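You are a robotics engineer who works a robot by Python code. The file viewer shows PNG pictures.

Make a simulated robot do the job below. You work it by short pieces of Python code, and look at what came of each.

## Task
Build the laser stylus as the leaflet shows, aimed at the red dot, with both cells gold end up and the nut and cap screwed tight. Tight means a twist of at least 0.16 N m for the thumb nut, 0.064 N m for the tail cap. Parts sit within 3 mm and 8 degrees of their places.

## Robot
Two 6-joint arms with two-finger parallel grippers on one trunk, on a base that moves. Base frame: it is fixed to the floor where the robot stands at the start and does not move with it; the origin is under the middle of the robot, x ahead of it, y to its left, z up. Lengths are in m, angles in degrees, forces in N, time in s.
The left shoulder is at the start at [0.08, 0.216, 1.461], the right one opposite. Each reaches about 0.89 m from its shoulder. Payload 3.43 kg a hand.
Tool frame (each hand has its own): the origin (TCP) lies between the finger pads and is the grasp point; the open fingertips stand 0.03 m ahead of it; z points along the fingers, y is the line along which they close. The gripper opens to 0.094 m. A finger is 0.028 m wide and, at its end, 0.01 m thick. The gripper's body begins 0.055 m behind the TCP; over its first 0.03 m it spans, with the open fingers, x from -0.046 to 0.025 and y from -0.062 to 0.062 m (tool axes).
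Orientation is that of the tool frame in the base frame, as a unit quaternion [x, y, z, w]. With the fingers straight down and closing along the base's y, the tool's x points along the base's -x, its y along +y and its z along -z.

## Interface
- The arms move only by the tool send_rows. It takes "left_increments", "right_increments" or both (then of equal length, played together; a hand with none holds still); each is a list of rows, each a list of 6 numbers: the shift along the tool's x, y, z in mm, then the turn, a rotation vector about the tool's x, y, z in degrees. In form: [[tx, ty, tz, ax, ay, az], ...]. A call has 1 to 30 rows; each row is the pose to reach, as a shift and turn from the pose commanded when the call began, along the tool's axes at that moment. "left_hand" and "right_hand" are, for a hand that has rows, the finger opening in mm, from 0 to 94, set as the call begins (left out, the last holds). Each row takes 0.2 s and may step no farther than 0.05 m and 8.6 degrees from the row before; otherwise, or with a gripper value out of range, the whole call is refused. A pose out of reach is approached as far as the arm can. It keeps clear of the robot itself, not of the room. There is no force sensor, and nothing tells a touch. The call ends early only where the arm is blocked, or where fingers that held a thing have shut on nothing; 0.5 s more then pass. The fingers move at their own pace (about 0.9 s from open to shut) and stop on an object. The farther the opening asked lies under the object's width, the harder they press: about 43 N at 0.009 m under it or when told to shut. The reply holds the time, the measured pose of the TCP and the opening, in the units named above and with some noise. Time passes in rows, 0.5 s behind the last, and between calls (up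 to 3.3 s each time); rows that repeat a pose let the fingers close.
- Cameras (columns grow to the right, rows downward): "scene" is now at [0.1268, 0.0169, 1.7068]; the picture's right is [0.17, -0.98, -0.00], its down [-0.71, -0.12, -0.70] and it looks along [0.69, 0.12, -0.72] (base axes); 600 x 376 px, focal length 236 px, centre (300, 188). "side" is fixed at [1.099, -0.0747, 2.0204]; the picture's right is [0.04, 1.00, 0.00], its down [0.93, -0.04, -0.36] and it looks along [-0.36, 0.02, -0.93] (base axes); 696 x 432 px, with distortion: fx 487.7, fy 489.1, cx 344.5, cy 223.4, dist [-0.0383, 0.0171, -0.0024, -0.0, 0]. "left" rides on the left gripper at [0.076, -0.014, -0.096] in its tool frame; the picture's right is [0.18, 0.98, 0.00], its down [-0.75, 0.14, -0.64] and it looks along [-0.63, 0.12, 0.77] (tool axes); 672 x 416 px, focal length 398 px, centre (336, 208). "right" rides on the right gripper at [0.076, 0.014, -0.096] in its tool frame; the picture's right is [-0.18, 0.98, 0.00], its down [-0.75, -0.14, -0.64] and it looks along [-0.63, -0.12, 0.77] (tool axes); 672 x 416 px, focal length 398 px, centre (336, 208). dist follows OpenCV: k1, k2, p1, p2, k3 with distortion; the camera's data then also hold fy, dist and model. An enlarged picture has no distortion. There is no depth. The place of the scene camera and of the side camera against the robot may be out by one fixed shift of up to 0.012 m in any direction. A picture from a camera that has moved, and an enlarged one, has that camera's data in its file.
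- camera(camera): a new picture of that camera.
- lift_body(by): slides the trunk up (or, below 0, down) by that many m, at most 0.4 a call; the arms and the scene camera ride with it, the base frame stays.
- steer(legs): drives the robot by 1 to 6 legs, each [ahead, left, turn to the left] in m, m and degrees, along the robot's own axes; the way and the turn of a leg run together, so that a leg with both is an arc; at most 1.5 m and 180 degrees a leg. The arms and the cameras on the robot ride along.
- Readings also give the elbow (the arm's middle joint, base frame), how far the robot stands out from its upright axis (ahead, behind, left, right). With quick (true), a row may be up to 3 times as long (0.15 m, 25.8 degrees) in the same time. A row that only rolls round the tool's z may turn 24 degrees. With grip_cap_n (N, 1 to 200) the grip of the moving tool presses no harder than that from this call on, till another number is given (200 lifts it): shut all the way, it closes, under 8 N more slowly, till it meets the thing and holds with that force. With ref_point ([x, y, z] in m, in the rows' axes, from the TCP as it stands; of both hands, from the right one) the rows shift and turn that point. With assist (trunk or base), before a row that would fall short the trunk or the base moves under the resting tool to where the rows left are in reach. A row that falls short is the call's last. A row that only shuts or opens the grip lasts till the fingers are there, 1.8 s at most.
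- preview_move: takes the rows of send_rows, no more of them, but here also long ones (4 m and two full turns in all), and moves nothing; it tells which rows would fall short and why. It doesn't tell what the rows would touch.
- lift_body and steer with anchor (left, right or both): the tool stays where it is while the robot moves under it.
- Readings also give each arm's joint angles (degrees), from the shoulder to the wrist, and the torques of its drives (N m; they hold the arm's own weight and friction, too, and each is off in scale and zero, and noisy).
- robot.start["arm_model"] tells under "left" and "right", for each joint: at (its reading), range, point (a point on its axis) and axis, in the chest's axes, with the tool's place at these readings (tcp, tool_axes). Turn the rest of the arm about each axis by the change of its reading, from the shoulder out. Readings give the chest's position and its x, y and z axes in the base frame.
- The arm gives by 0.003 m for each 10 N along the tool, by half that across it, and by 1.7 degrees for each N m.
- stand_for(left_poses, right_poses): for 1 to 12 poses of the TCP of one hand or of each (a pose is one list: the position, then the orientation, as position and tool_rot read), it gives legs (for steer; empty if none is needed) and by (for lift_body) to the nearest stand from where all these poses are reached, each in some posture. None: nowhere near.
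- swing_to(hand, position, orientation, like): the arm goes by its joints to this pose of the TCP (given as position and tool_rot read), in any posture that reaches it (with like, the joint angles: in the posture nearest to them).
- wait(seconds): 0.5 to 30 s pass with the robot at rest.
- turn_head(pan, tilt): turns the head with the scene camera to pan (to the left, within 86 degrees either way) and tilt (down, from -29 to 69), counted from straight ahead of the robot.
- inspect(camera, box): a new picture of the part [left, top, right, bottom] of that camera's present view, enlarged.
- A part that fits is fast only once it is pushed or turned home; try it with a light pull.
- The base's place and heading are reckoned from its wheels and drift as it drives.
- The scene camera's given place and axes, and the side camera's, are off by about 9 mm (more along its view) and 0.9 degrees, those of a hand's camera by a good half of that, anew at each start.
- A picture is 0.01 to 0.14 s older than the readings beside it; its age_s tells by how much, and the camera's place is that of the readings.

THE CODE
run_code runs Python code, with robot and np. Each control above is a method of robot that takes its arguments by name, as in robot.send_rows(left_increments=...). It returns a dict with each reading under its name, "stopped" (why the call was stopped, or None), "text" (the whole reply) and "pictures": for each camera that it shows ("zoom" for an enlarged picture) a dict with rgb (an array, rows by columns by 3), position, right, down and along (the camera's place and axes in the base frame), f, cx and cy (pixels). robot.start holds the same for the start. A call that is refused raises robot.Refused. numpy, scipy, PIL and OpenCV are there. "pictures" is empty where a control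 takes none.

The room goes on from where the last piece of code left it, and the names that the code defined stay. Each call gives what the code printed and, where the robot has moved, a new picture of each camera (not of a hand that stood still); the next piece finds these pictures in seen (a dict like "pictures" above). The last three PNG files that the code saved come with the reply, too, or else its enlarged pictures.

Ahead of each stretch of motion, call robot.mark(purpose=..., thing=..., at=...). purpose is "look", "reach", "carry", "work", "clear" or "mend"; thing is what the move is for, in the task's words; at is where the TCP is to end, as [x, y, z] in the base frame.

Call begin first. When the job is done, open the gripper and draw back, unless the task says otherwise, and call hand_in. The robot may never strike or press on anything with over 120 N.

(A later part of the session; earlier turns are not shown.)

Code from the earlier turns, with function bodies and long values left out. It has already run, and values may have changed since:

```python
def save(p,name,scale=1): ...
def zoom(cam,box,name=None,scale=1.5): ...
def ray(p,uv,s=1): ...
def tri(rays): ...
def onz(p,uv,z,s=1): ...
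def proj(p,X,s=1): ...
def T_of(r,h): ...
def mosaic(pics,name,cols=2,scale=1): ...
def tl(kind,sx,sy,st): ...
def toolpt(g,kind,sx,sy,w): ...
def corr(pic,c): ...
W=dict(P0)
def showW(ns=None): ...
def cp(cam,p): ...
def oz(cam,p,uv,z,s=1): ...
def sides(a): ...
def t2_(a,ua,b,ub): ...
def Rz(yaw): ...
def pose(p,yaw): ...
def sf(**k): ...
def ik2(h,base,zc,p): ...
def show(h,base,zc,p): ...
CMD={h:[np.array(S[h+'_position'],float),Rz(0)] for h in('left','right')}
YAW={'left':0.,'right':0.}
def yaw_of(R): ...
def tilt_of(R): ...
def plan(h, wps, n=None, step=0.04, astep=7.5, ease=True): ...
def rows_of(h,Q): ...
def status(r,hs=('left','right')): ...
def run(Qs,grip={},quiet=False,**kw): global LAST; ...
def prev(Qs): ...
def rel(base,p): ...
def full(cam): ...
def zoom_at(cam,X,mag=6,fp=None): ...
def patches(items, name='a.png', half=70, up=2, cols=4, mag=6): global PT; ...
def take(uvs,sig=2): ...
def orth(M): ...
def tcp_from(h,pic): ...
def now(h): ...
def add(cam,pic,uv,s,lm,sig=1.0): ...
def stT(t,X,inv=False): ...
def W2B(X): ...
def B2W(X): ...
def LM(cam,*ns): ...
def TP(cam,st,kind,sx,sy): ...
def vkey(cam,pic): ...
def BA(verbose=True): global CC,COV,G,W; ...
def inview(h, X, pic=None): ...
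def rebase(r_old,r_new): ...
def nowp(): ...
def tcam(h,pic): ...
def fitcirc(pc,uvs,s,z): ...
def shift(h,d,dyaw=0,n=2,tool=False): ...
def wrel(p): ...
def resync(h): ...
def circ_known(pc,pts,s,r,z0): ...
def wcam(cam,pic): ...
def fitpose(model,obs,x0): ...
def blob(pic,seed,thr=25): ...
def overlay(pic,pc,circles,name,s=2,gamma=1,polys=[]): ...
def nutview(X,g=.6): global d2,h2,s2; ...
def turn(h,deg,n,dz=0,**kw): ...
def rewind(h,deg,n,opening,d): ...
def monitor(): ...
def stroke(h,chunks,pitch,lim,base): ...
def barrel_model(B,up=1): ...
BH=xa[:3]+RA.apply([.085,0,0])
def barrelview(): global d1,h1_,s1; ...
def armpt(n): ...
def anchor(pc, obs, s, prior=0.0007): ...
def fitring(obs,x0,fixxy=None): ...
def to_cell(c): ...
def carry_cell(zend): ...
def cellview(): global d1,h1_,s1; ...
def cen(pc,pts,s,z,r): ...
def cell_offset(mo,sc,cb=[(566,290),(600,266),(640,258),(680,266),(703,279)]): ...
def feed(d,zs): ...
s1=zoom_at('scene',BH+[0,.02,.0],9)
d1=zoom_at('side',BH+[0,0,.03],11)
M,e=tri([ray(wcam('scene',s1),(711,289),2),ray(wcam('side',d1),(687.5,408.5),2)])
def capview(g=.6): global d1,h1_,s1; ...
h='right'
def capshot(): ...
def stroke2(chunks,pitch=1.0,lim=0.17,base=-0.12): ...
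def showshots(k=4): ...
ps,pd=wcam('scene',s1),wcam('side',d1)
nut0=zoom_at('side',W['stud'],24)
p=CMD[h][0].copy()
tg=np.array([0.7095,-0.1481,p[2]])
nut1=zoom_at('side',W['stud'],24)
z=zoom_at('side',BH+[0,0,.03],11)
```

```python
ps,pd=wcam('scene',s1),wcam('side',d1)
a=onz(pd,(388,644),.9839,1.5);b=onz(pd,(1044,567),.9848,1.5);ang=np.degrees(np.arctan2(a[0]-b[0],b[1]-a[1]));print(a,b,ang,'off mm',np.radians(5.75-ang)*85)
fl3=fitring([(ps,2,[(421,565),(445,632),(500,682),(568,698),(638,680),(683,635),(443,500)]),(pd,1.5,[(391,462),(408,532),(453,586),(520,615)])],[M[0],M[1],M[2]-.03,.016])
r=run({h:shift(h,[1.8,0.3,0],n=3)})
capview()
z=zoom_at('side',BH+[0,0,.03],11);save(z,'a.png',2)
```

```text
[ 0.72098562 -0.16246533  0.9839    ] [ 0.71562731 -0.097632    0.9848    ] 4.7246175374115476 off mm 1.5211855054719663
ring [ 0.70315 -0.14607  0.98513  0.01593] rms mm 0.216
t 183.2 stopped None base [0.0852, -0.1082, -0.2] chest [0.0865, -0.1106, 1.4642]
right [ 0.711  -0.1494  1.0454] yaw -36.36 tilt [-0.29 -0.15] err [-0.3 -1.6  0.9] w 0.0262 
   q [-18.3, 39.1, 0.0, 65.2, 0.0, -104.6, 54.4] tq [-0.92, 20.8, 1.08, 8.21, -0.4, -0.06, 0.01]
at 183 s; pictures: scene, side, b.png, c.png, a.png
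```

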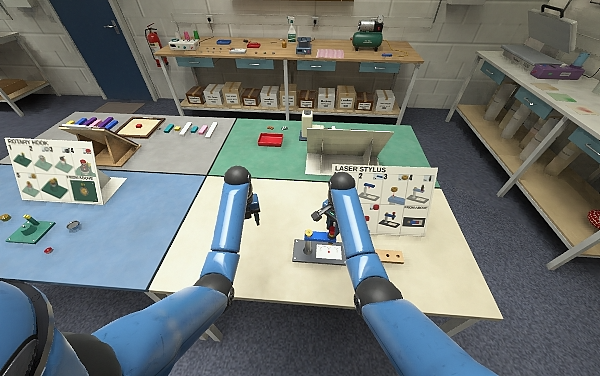

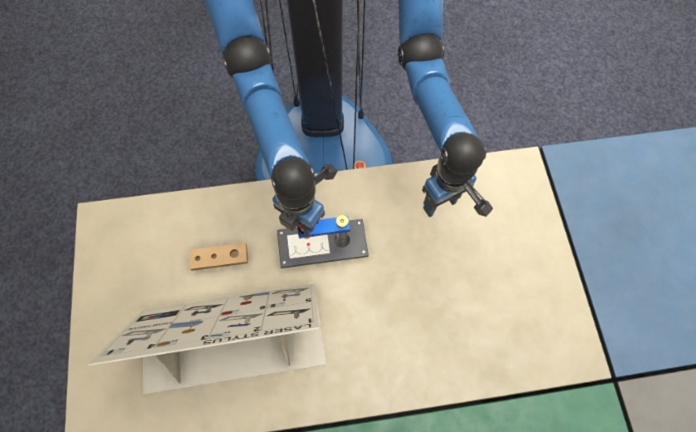

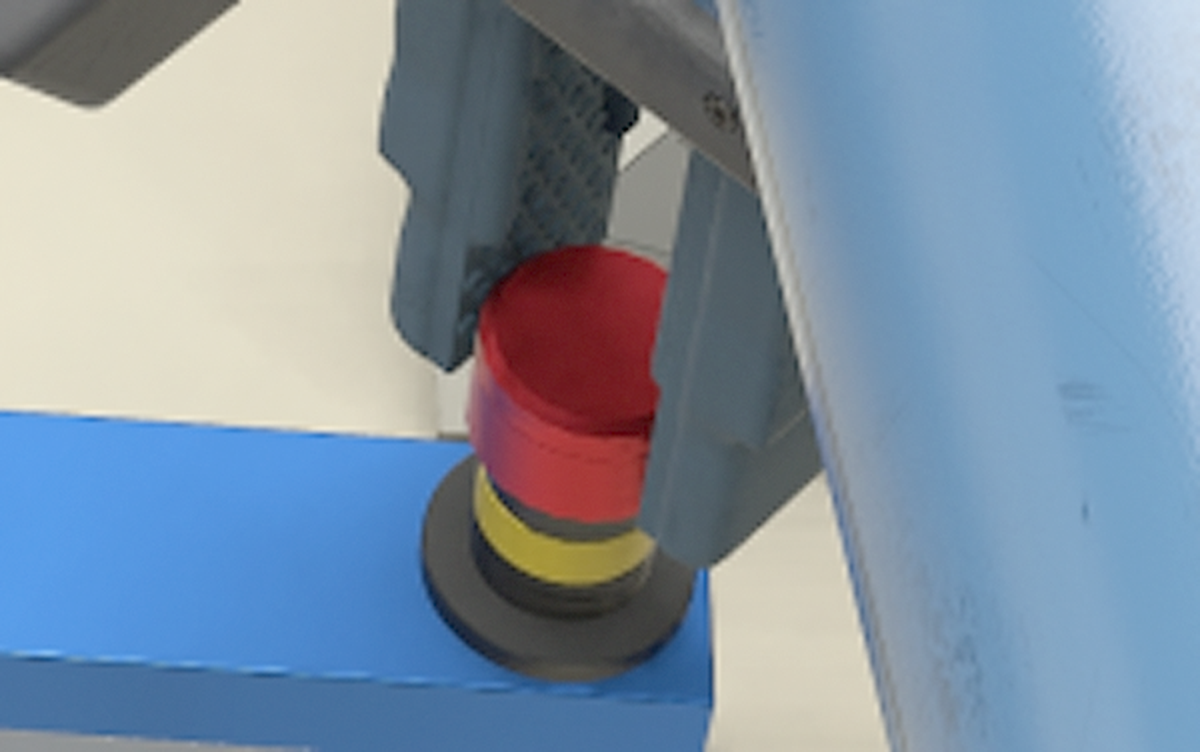

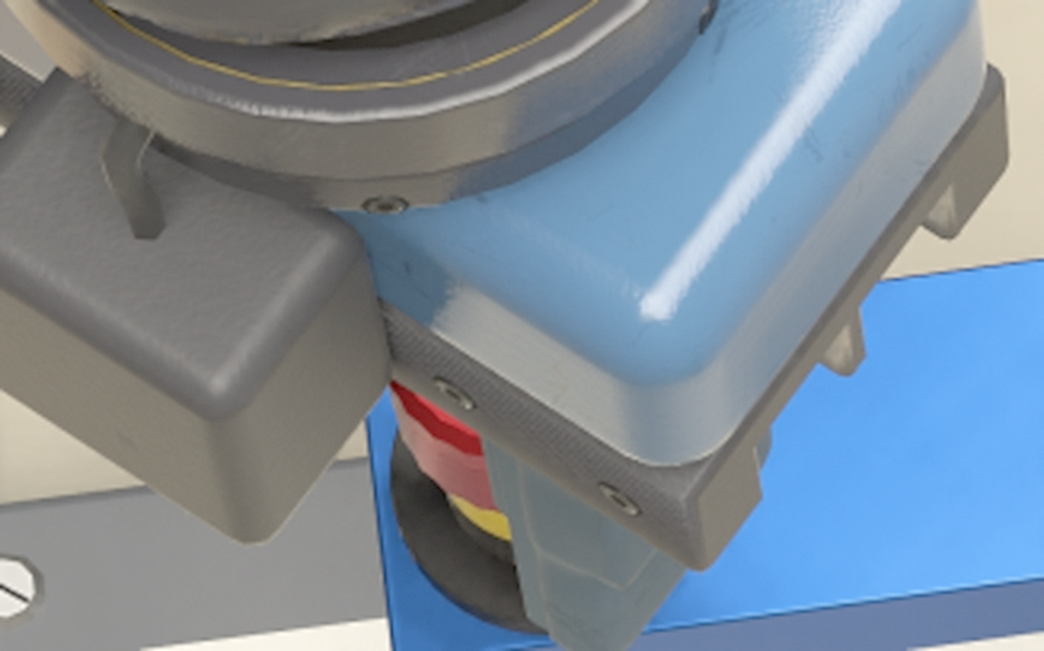

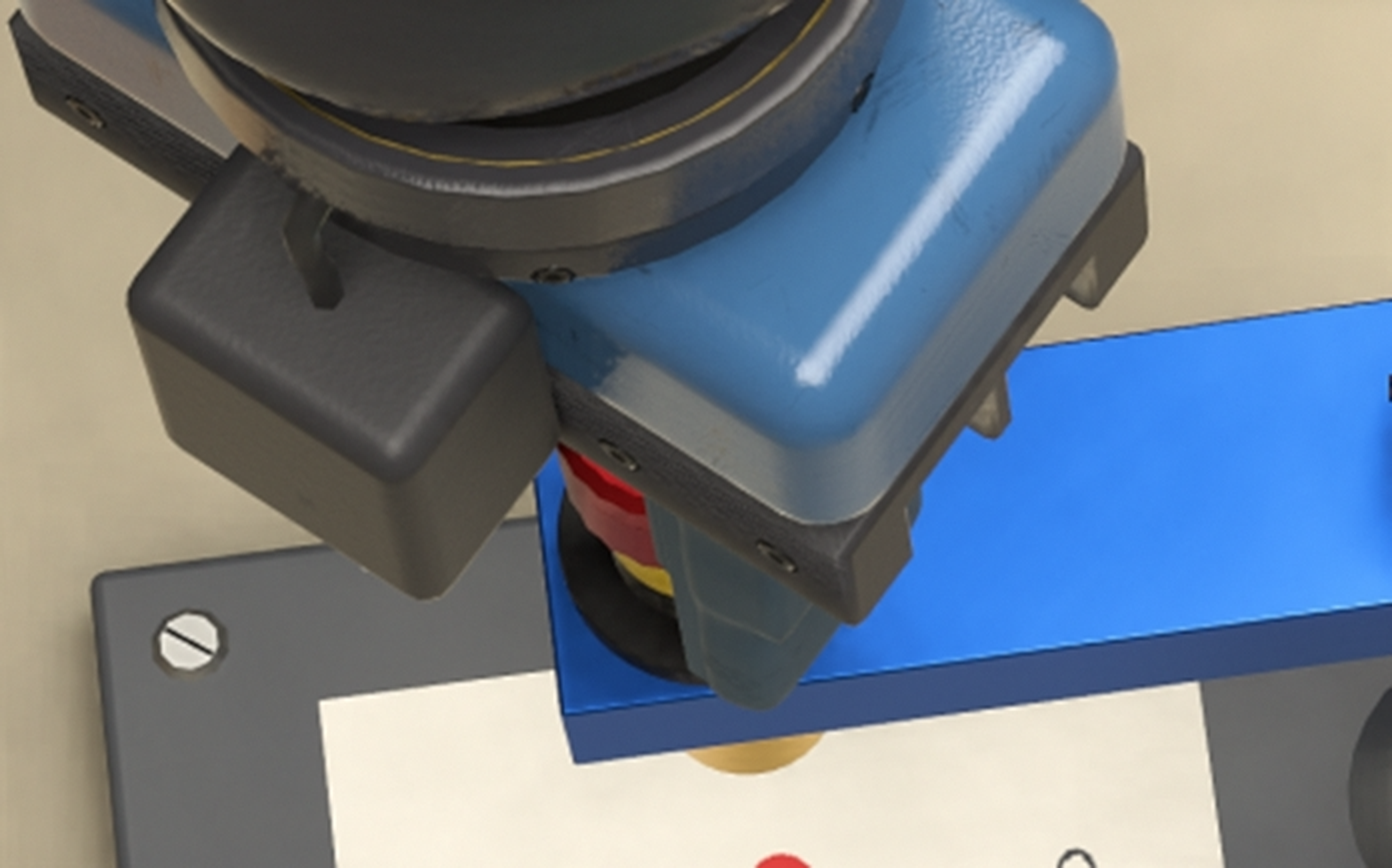

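```python
robot.mark(purpose="clear",thing="tail cap and finished laser stylus",at=[0.69,-0.32,1.08])
p=CMD[h][0].copy()
r=run({h:np.array([list(p+np.array([-.0004,-.0006,0])*a+[0,0,z_])+[YAW[h]] for a,z_ in((.5,0),(1,0),(1,0))])},grip={h:56})
z=zoom_at('side',BH+[0,0,.03],11);save(z,'a.png',2)
p=CMD[h][0].copy()
Qc=np.array([[p[0],p[1],1.052,-36.5],[p[0],p[1],1.066,-36.5],[p[0],p[1]-.004,1.079,-36.5],[.709,-.172,1.085,-35],[.705,-.207,1.085,-32],[.70,-.247,1.084,-28],[.695,-.284,1.082,-24],[.691,-.309,1.08,-21],[.69,-.32,1.08,-20]])
print(robot.preview_move(right_increments=rows_of(h,Qc))['text'])
```

```text
t 184.8 stopped None base [0.0852, -0.1082, -0.2] chest [0.0865, -0.1106, 1.4642]
right [ 0.711  -0.1491  1.045 ] yaw -36.36 tilt [-0.36 -0.  ] err [ 0.1 -0.7  0.5] w 0.0565 
   q [-18.3, 39.1, 0.0, 65.1, 0.0, -104.5, 54.4] tq [-0.99, 20.69, 0.48, 6.65, -0.18, -0.35, -0.1]
right hand would fall short: row 7, 8, 9 (row 7: joint 5 at its end (1 is at the shoulder); short by 0.012 m and 1.0 degrees; no clear posture reaches the last pose from here; it does with the base 0.0 m ahead and 0.1 to the left; it does with the tool turned by [14.0, -5.0, 0.0] degrees about the base axes; with assist the robot looks for a place from which the rows are in reach)
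at 185 s; pictures: scene, right, side, a.png
```

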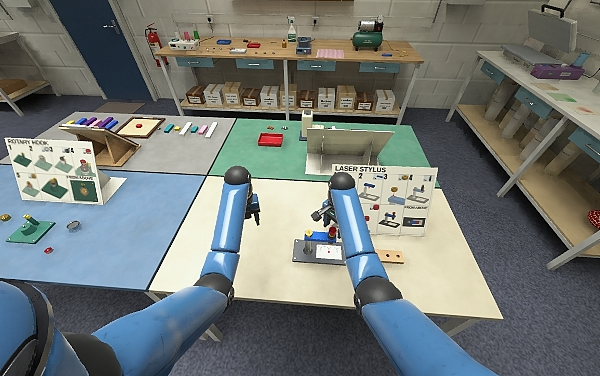

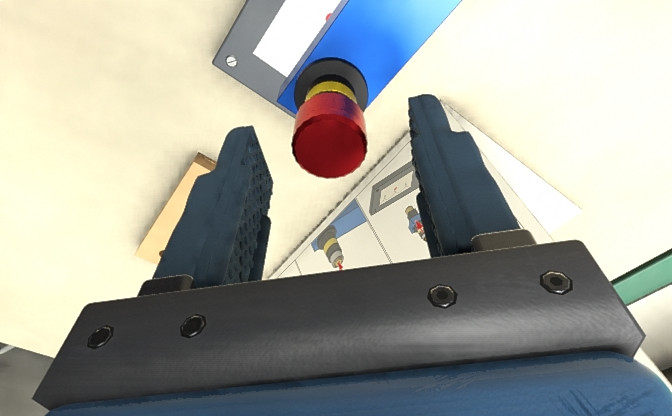

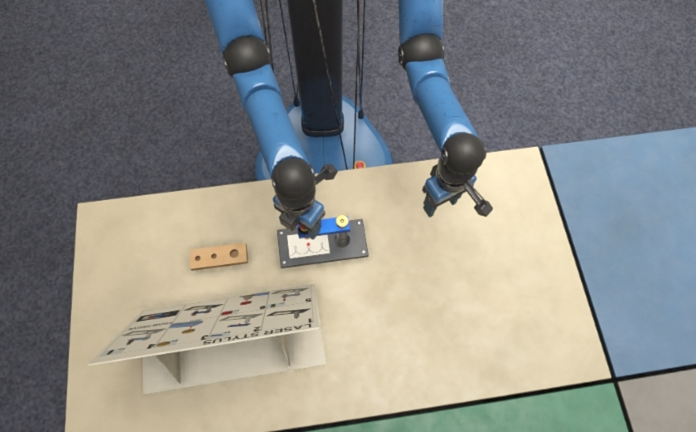

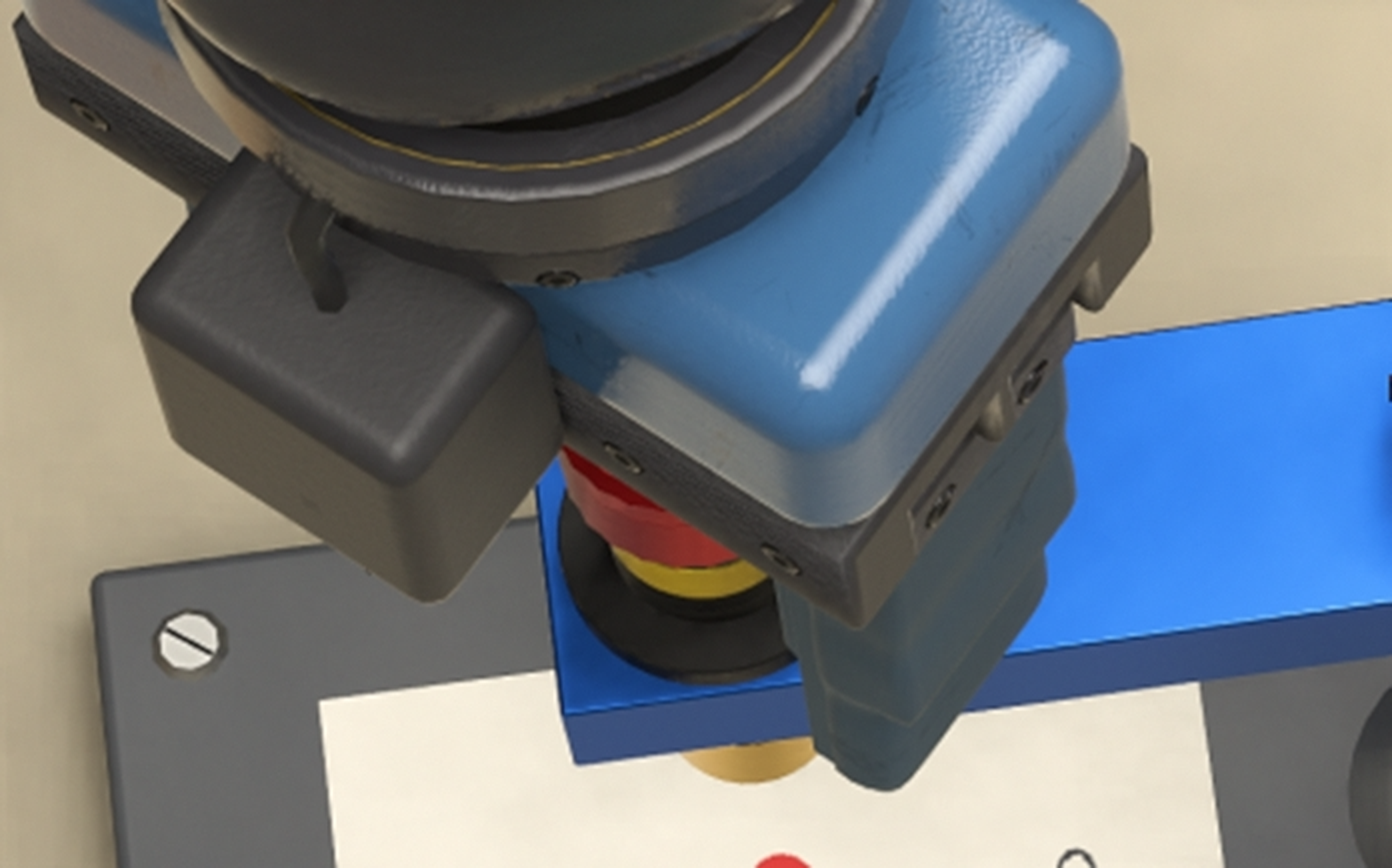

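```python
ok=None
for xe,ze in((.715,1.07),(.72,1.06),(.725,1.05)):
    Qc=np.array([[p[0],p[1],1.052,-36.5],[p[0],p[1],1.066,-36.5],[p[0],p[1]-.004,1.078,-36.5],[.712,-.172,1.082,-36.5],[.713,-.207,1.081,-36.5],[.713+(xe-.713)*.4,-.247,1.081+(ze-1.081)*.4,-36.5],[.713+(xe-.713)*.8,-.284,1.081+(ze-1.081)*.8,-36.5],[xe,-.309,ze,-36.5],[xe,-.32,ze,-36.5]])
    tx=robot.preview_move(right_increments=rows_of(h,Qc))['text'];print(xe,ze,tx[:150])
    if 'would fall short' not in tx: ok=Qc;break
if ok is not None:
    robot.mark(purpose="clear",thing="finished laser stylus",at=[float(v) for v in ok[-1][:3]])
    r=run({h:ok})
    f1=zoom_at('side',BH+[0,.03,-.02],7.5);save(f1,'a.png',2)
    f2=zoom_at('scene',BH+[0,.03,-.02],8.5);save({'rgb':np.clip(255*(f2['rgb']/255.)**.75,0,255)},'b.png',2)
    f3=zoom('scene',[325,155,445,240]);save(f3,'c.png',2)
```

```text
0.715 1.07 every row is in reach
t 186.9 stopped None base [0.0852, -0.1082, -0.2] chest [0.0865, -0.1108, 1.4642]
right [ 0.7146 -0.3221  1.0703] yaw -36.25 tilt [-0.22  0.07] err [-0.4 -2.1  0.3] w 0.0565 
   q [-0.7, 35.6, 0.0, 76.2, -0.1, -112.0, 36.7] tq [-1.82, 18.59, 0.99, 6.41, -0.22, -0.44, -0.05]
at 187 s; pictures: scene, right, side, a.png, b.png, c.png
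```

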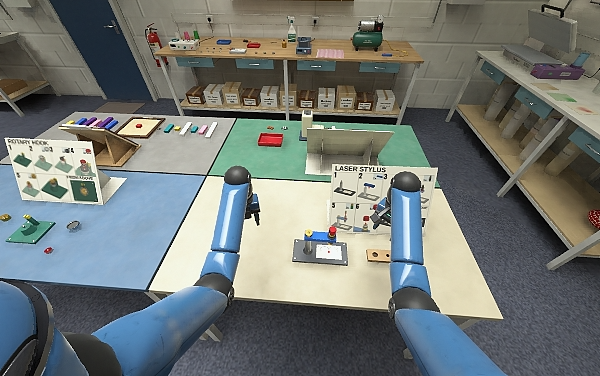

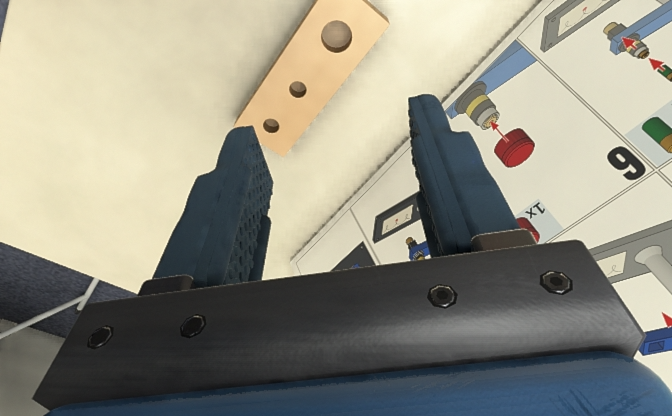

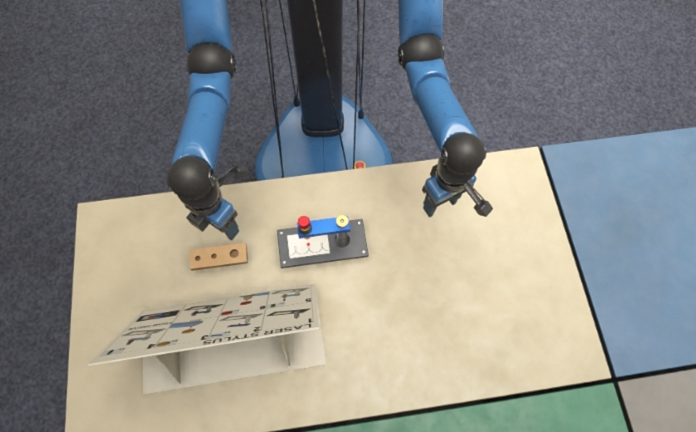

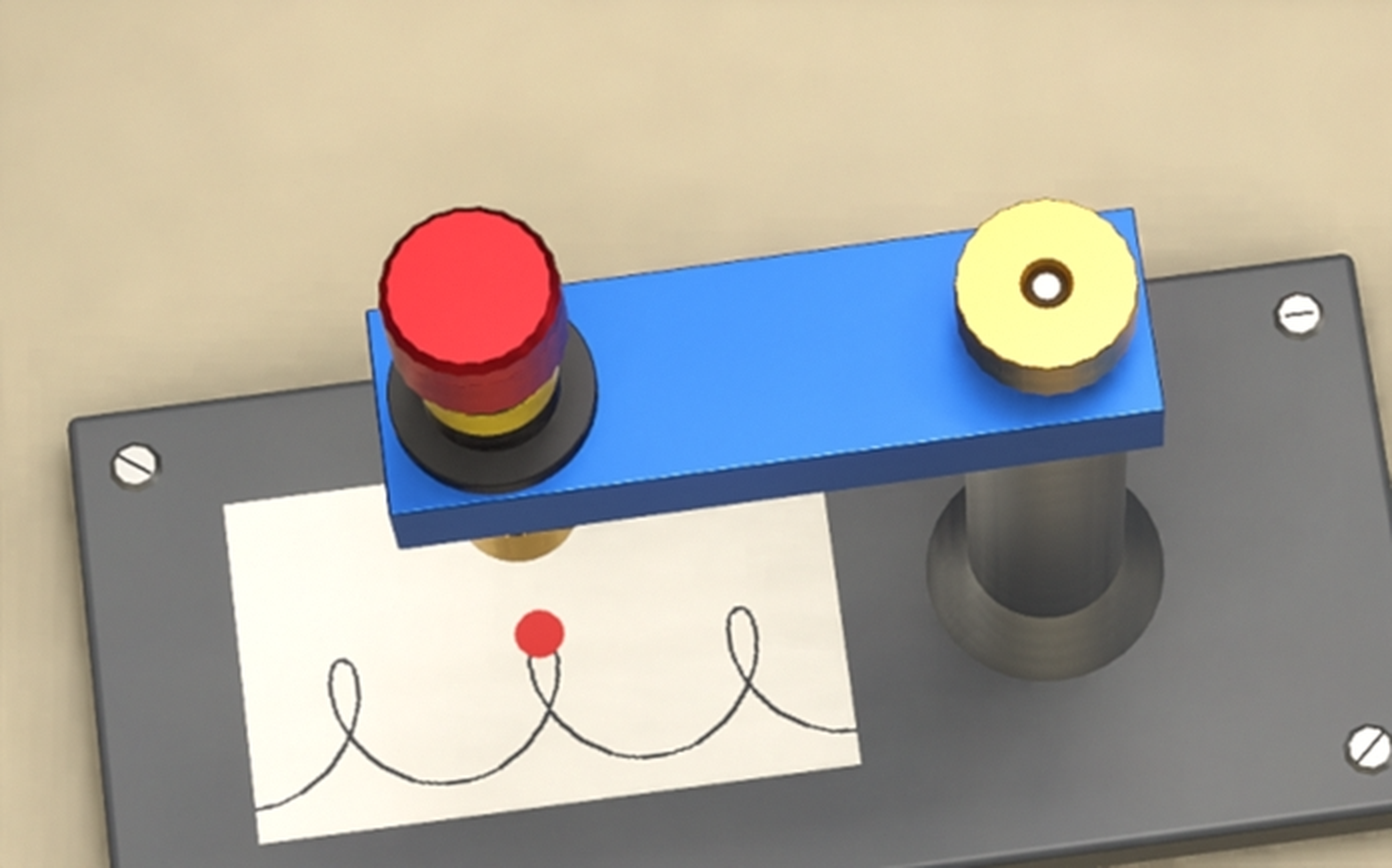

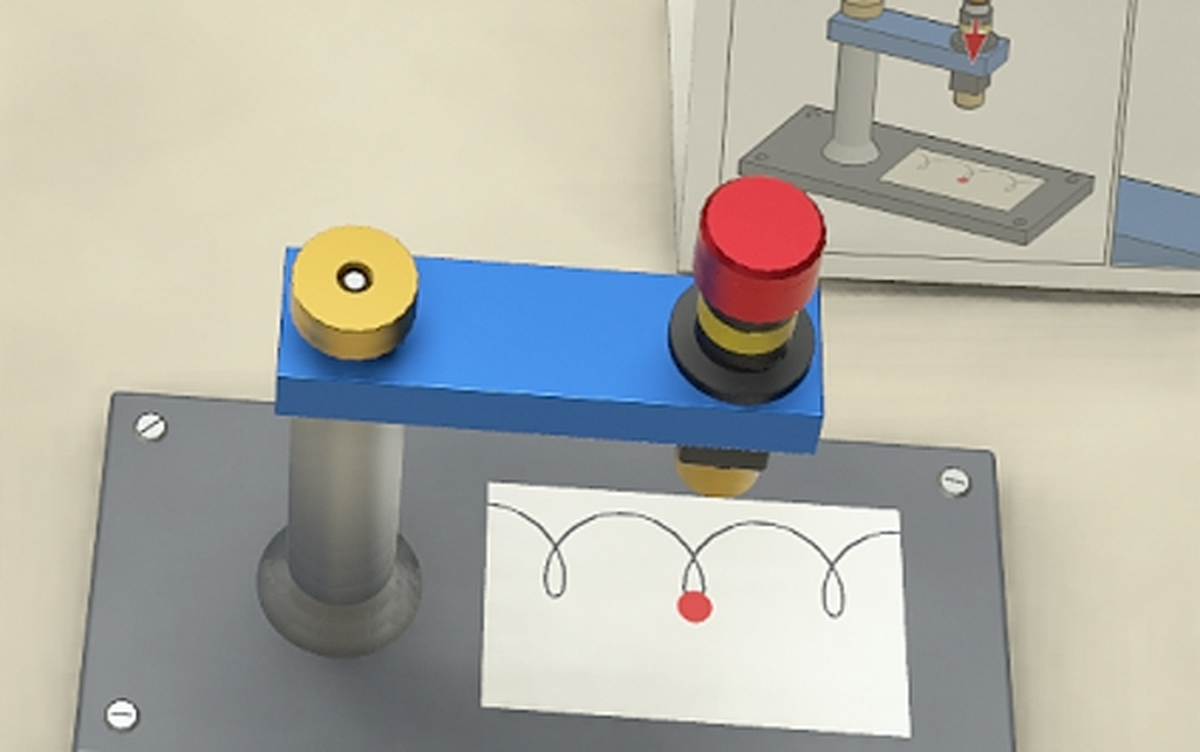

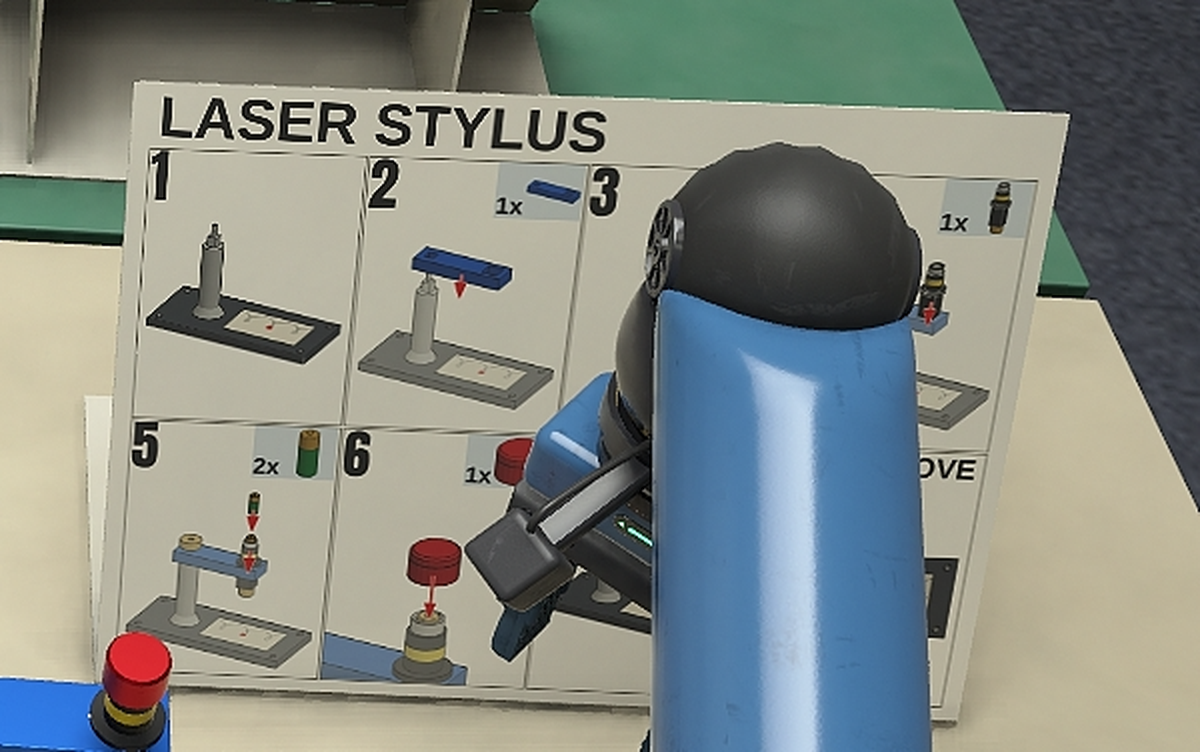

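```python
pd,ps=wcam('side',f1),wcam('scene',f2)
ct=fitring([(pd,2,[(470,210),(389,285),(470,362),(552,285),(413,232),(527,232),(413,339),(527,339)]),(ps,2,[(763,177),(706,223),(763,271),(821,226)])],[M[0],M[1],1.031,.012])
fl=fitring([(pd,2,[(388,400),(420,465),(492,493),(565,465),(598,395),(580,335)]),(ps,2,[(668,340),(690,385),(742,404),(793,387),(814,343),(690,296)])],[M[0],M[1],.985,.016])
tp=fitring([(pd,2,[(470,540),(490,555),(520,561),(550,552),(572,530)]),(ps,2,[(677,468),(690,488),(718,498),(745,490),(759,472)])],[M[0],M[1],.925,.009])
print('dot',onz(pd,(539,633),.87165,2),onz(ps,(695,606),.87165,2))
d=(tp[:3]-ct[:3]);hit=ct[:3]+d*(.87165-ct[2])/d[2];print('beam hits',hit,'off mm',((hit-W['dot'])*1000).round(2),'tilt',np.degrees(np.arctan(np.linalg.norm(d[:2])/abs(d[2]))))
a=onz(pd,(391,513),.9839,2);b=onz(pd,(1164,408),.9855,2);print('arm angle',np.degrees(np.arctan2(a[0]-b[0],b[1]-a[1])))
```

```text
ring [ 0.70464 -0.14629  1.02991  0.01195] rms mm 0.193
ring [ 0.70462 -0.14585  0.98482  0.01591] rms mm 0.241
ring [ 0.70474 -0.14525  0.93588  0.00965] rms mm 0.109
dot [ 0.70445828 -0.14585629  0.87165   ] [ 0.70440504 -0.14588617  0.87165   ]
beam hits [ 0.70479998 -0.14453664  0.87165   ] off mm [0.55 1.45 0.  ] tilt 0.6367114237019312
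arm angle 5.839738967455726
at 187 s; pictures: none, as the robot has not moved
```

Request:
hand_in()

```text
Handed in.
```

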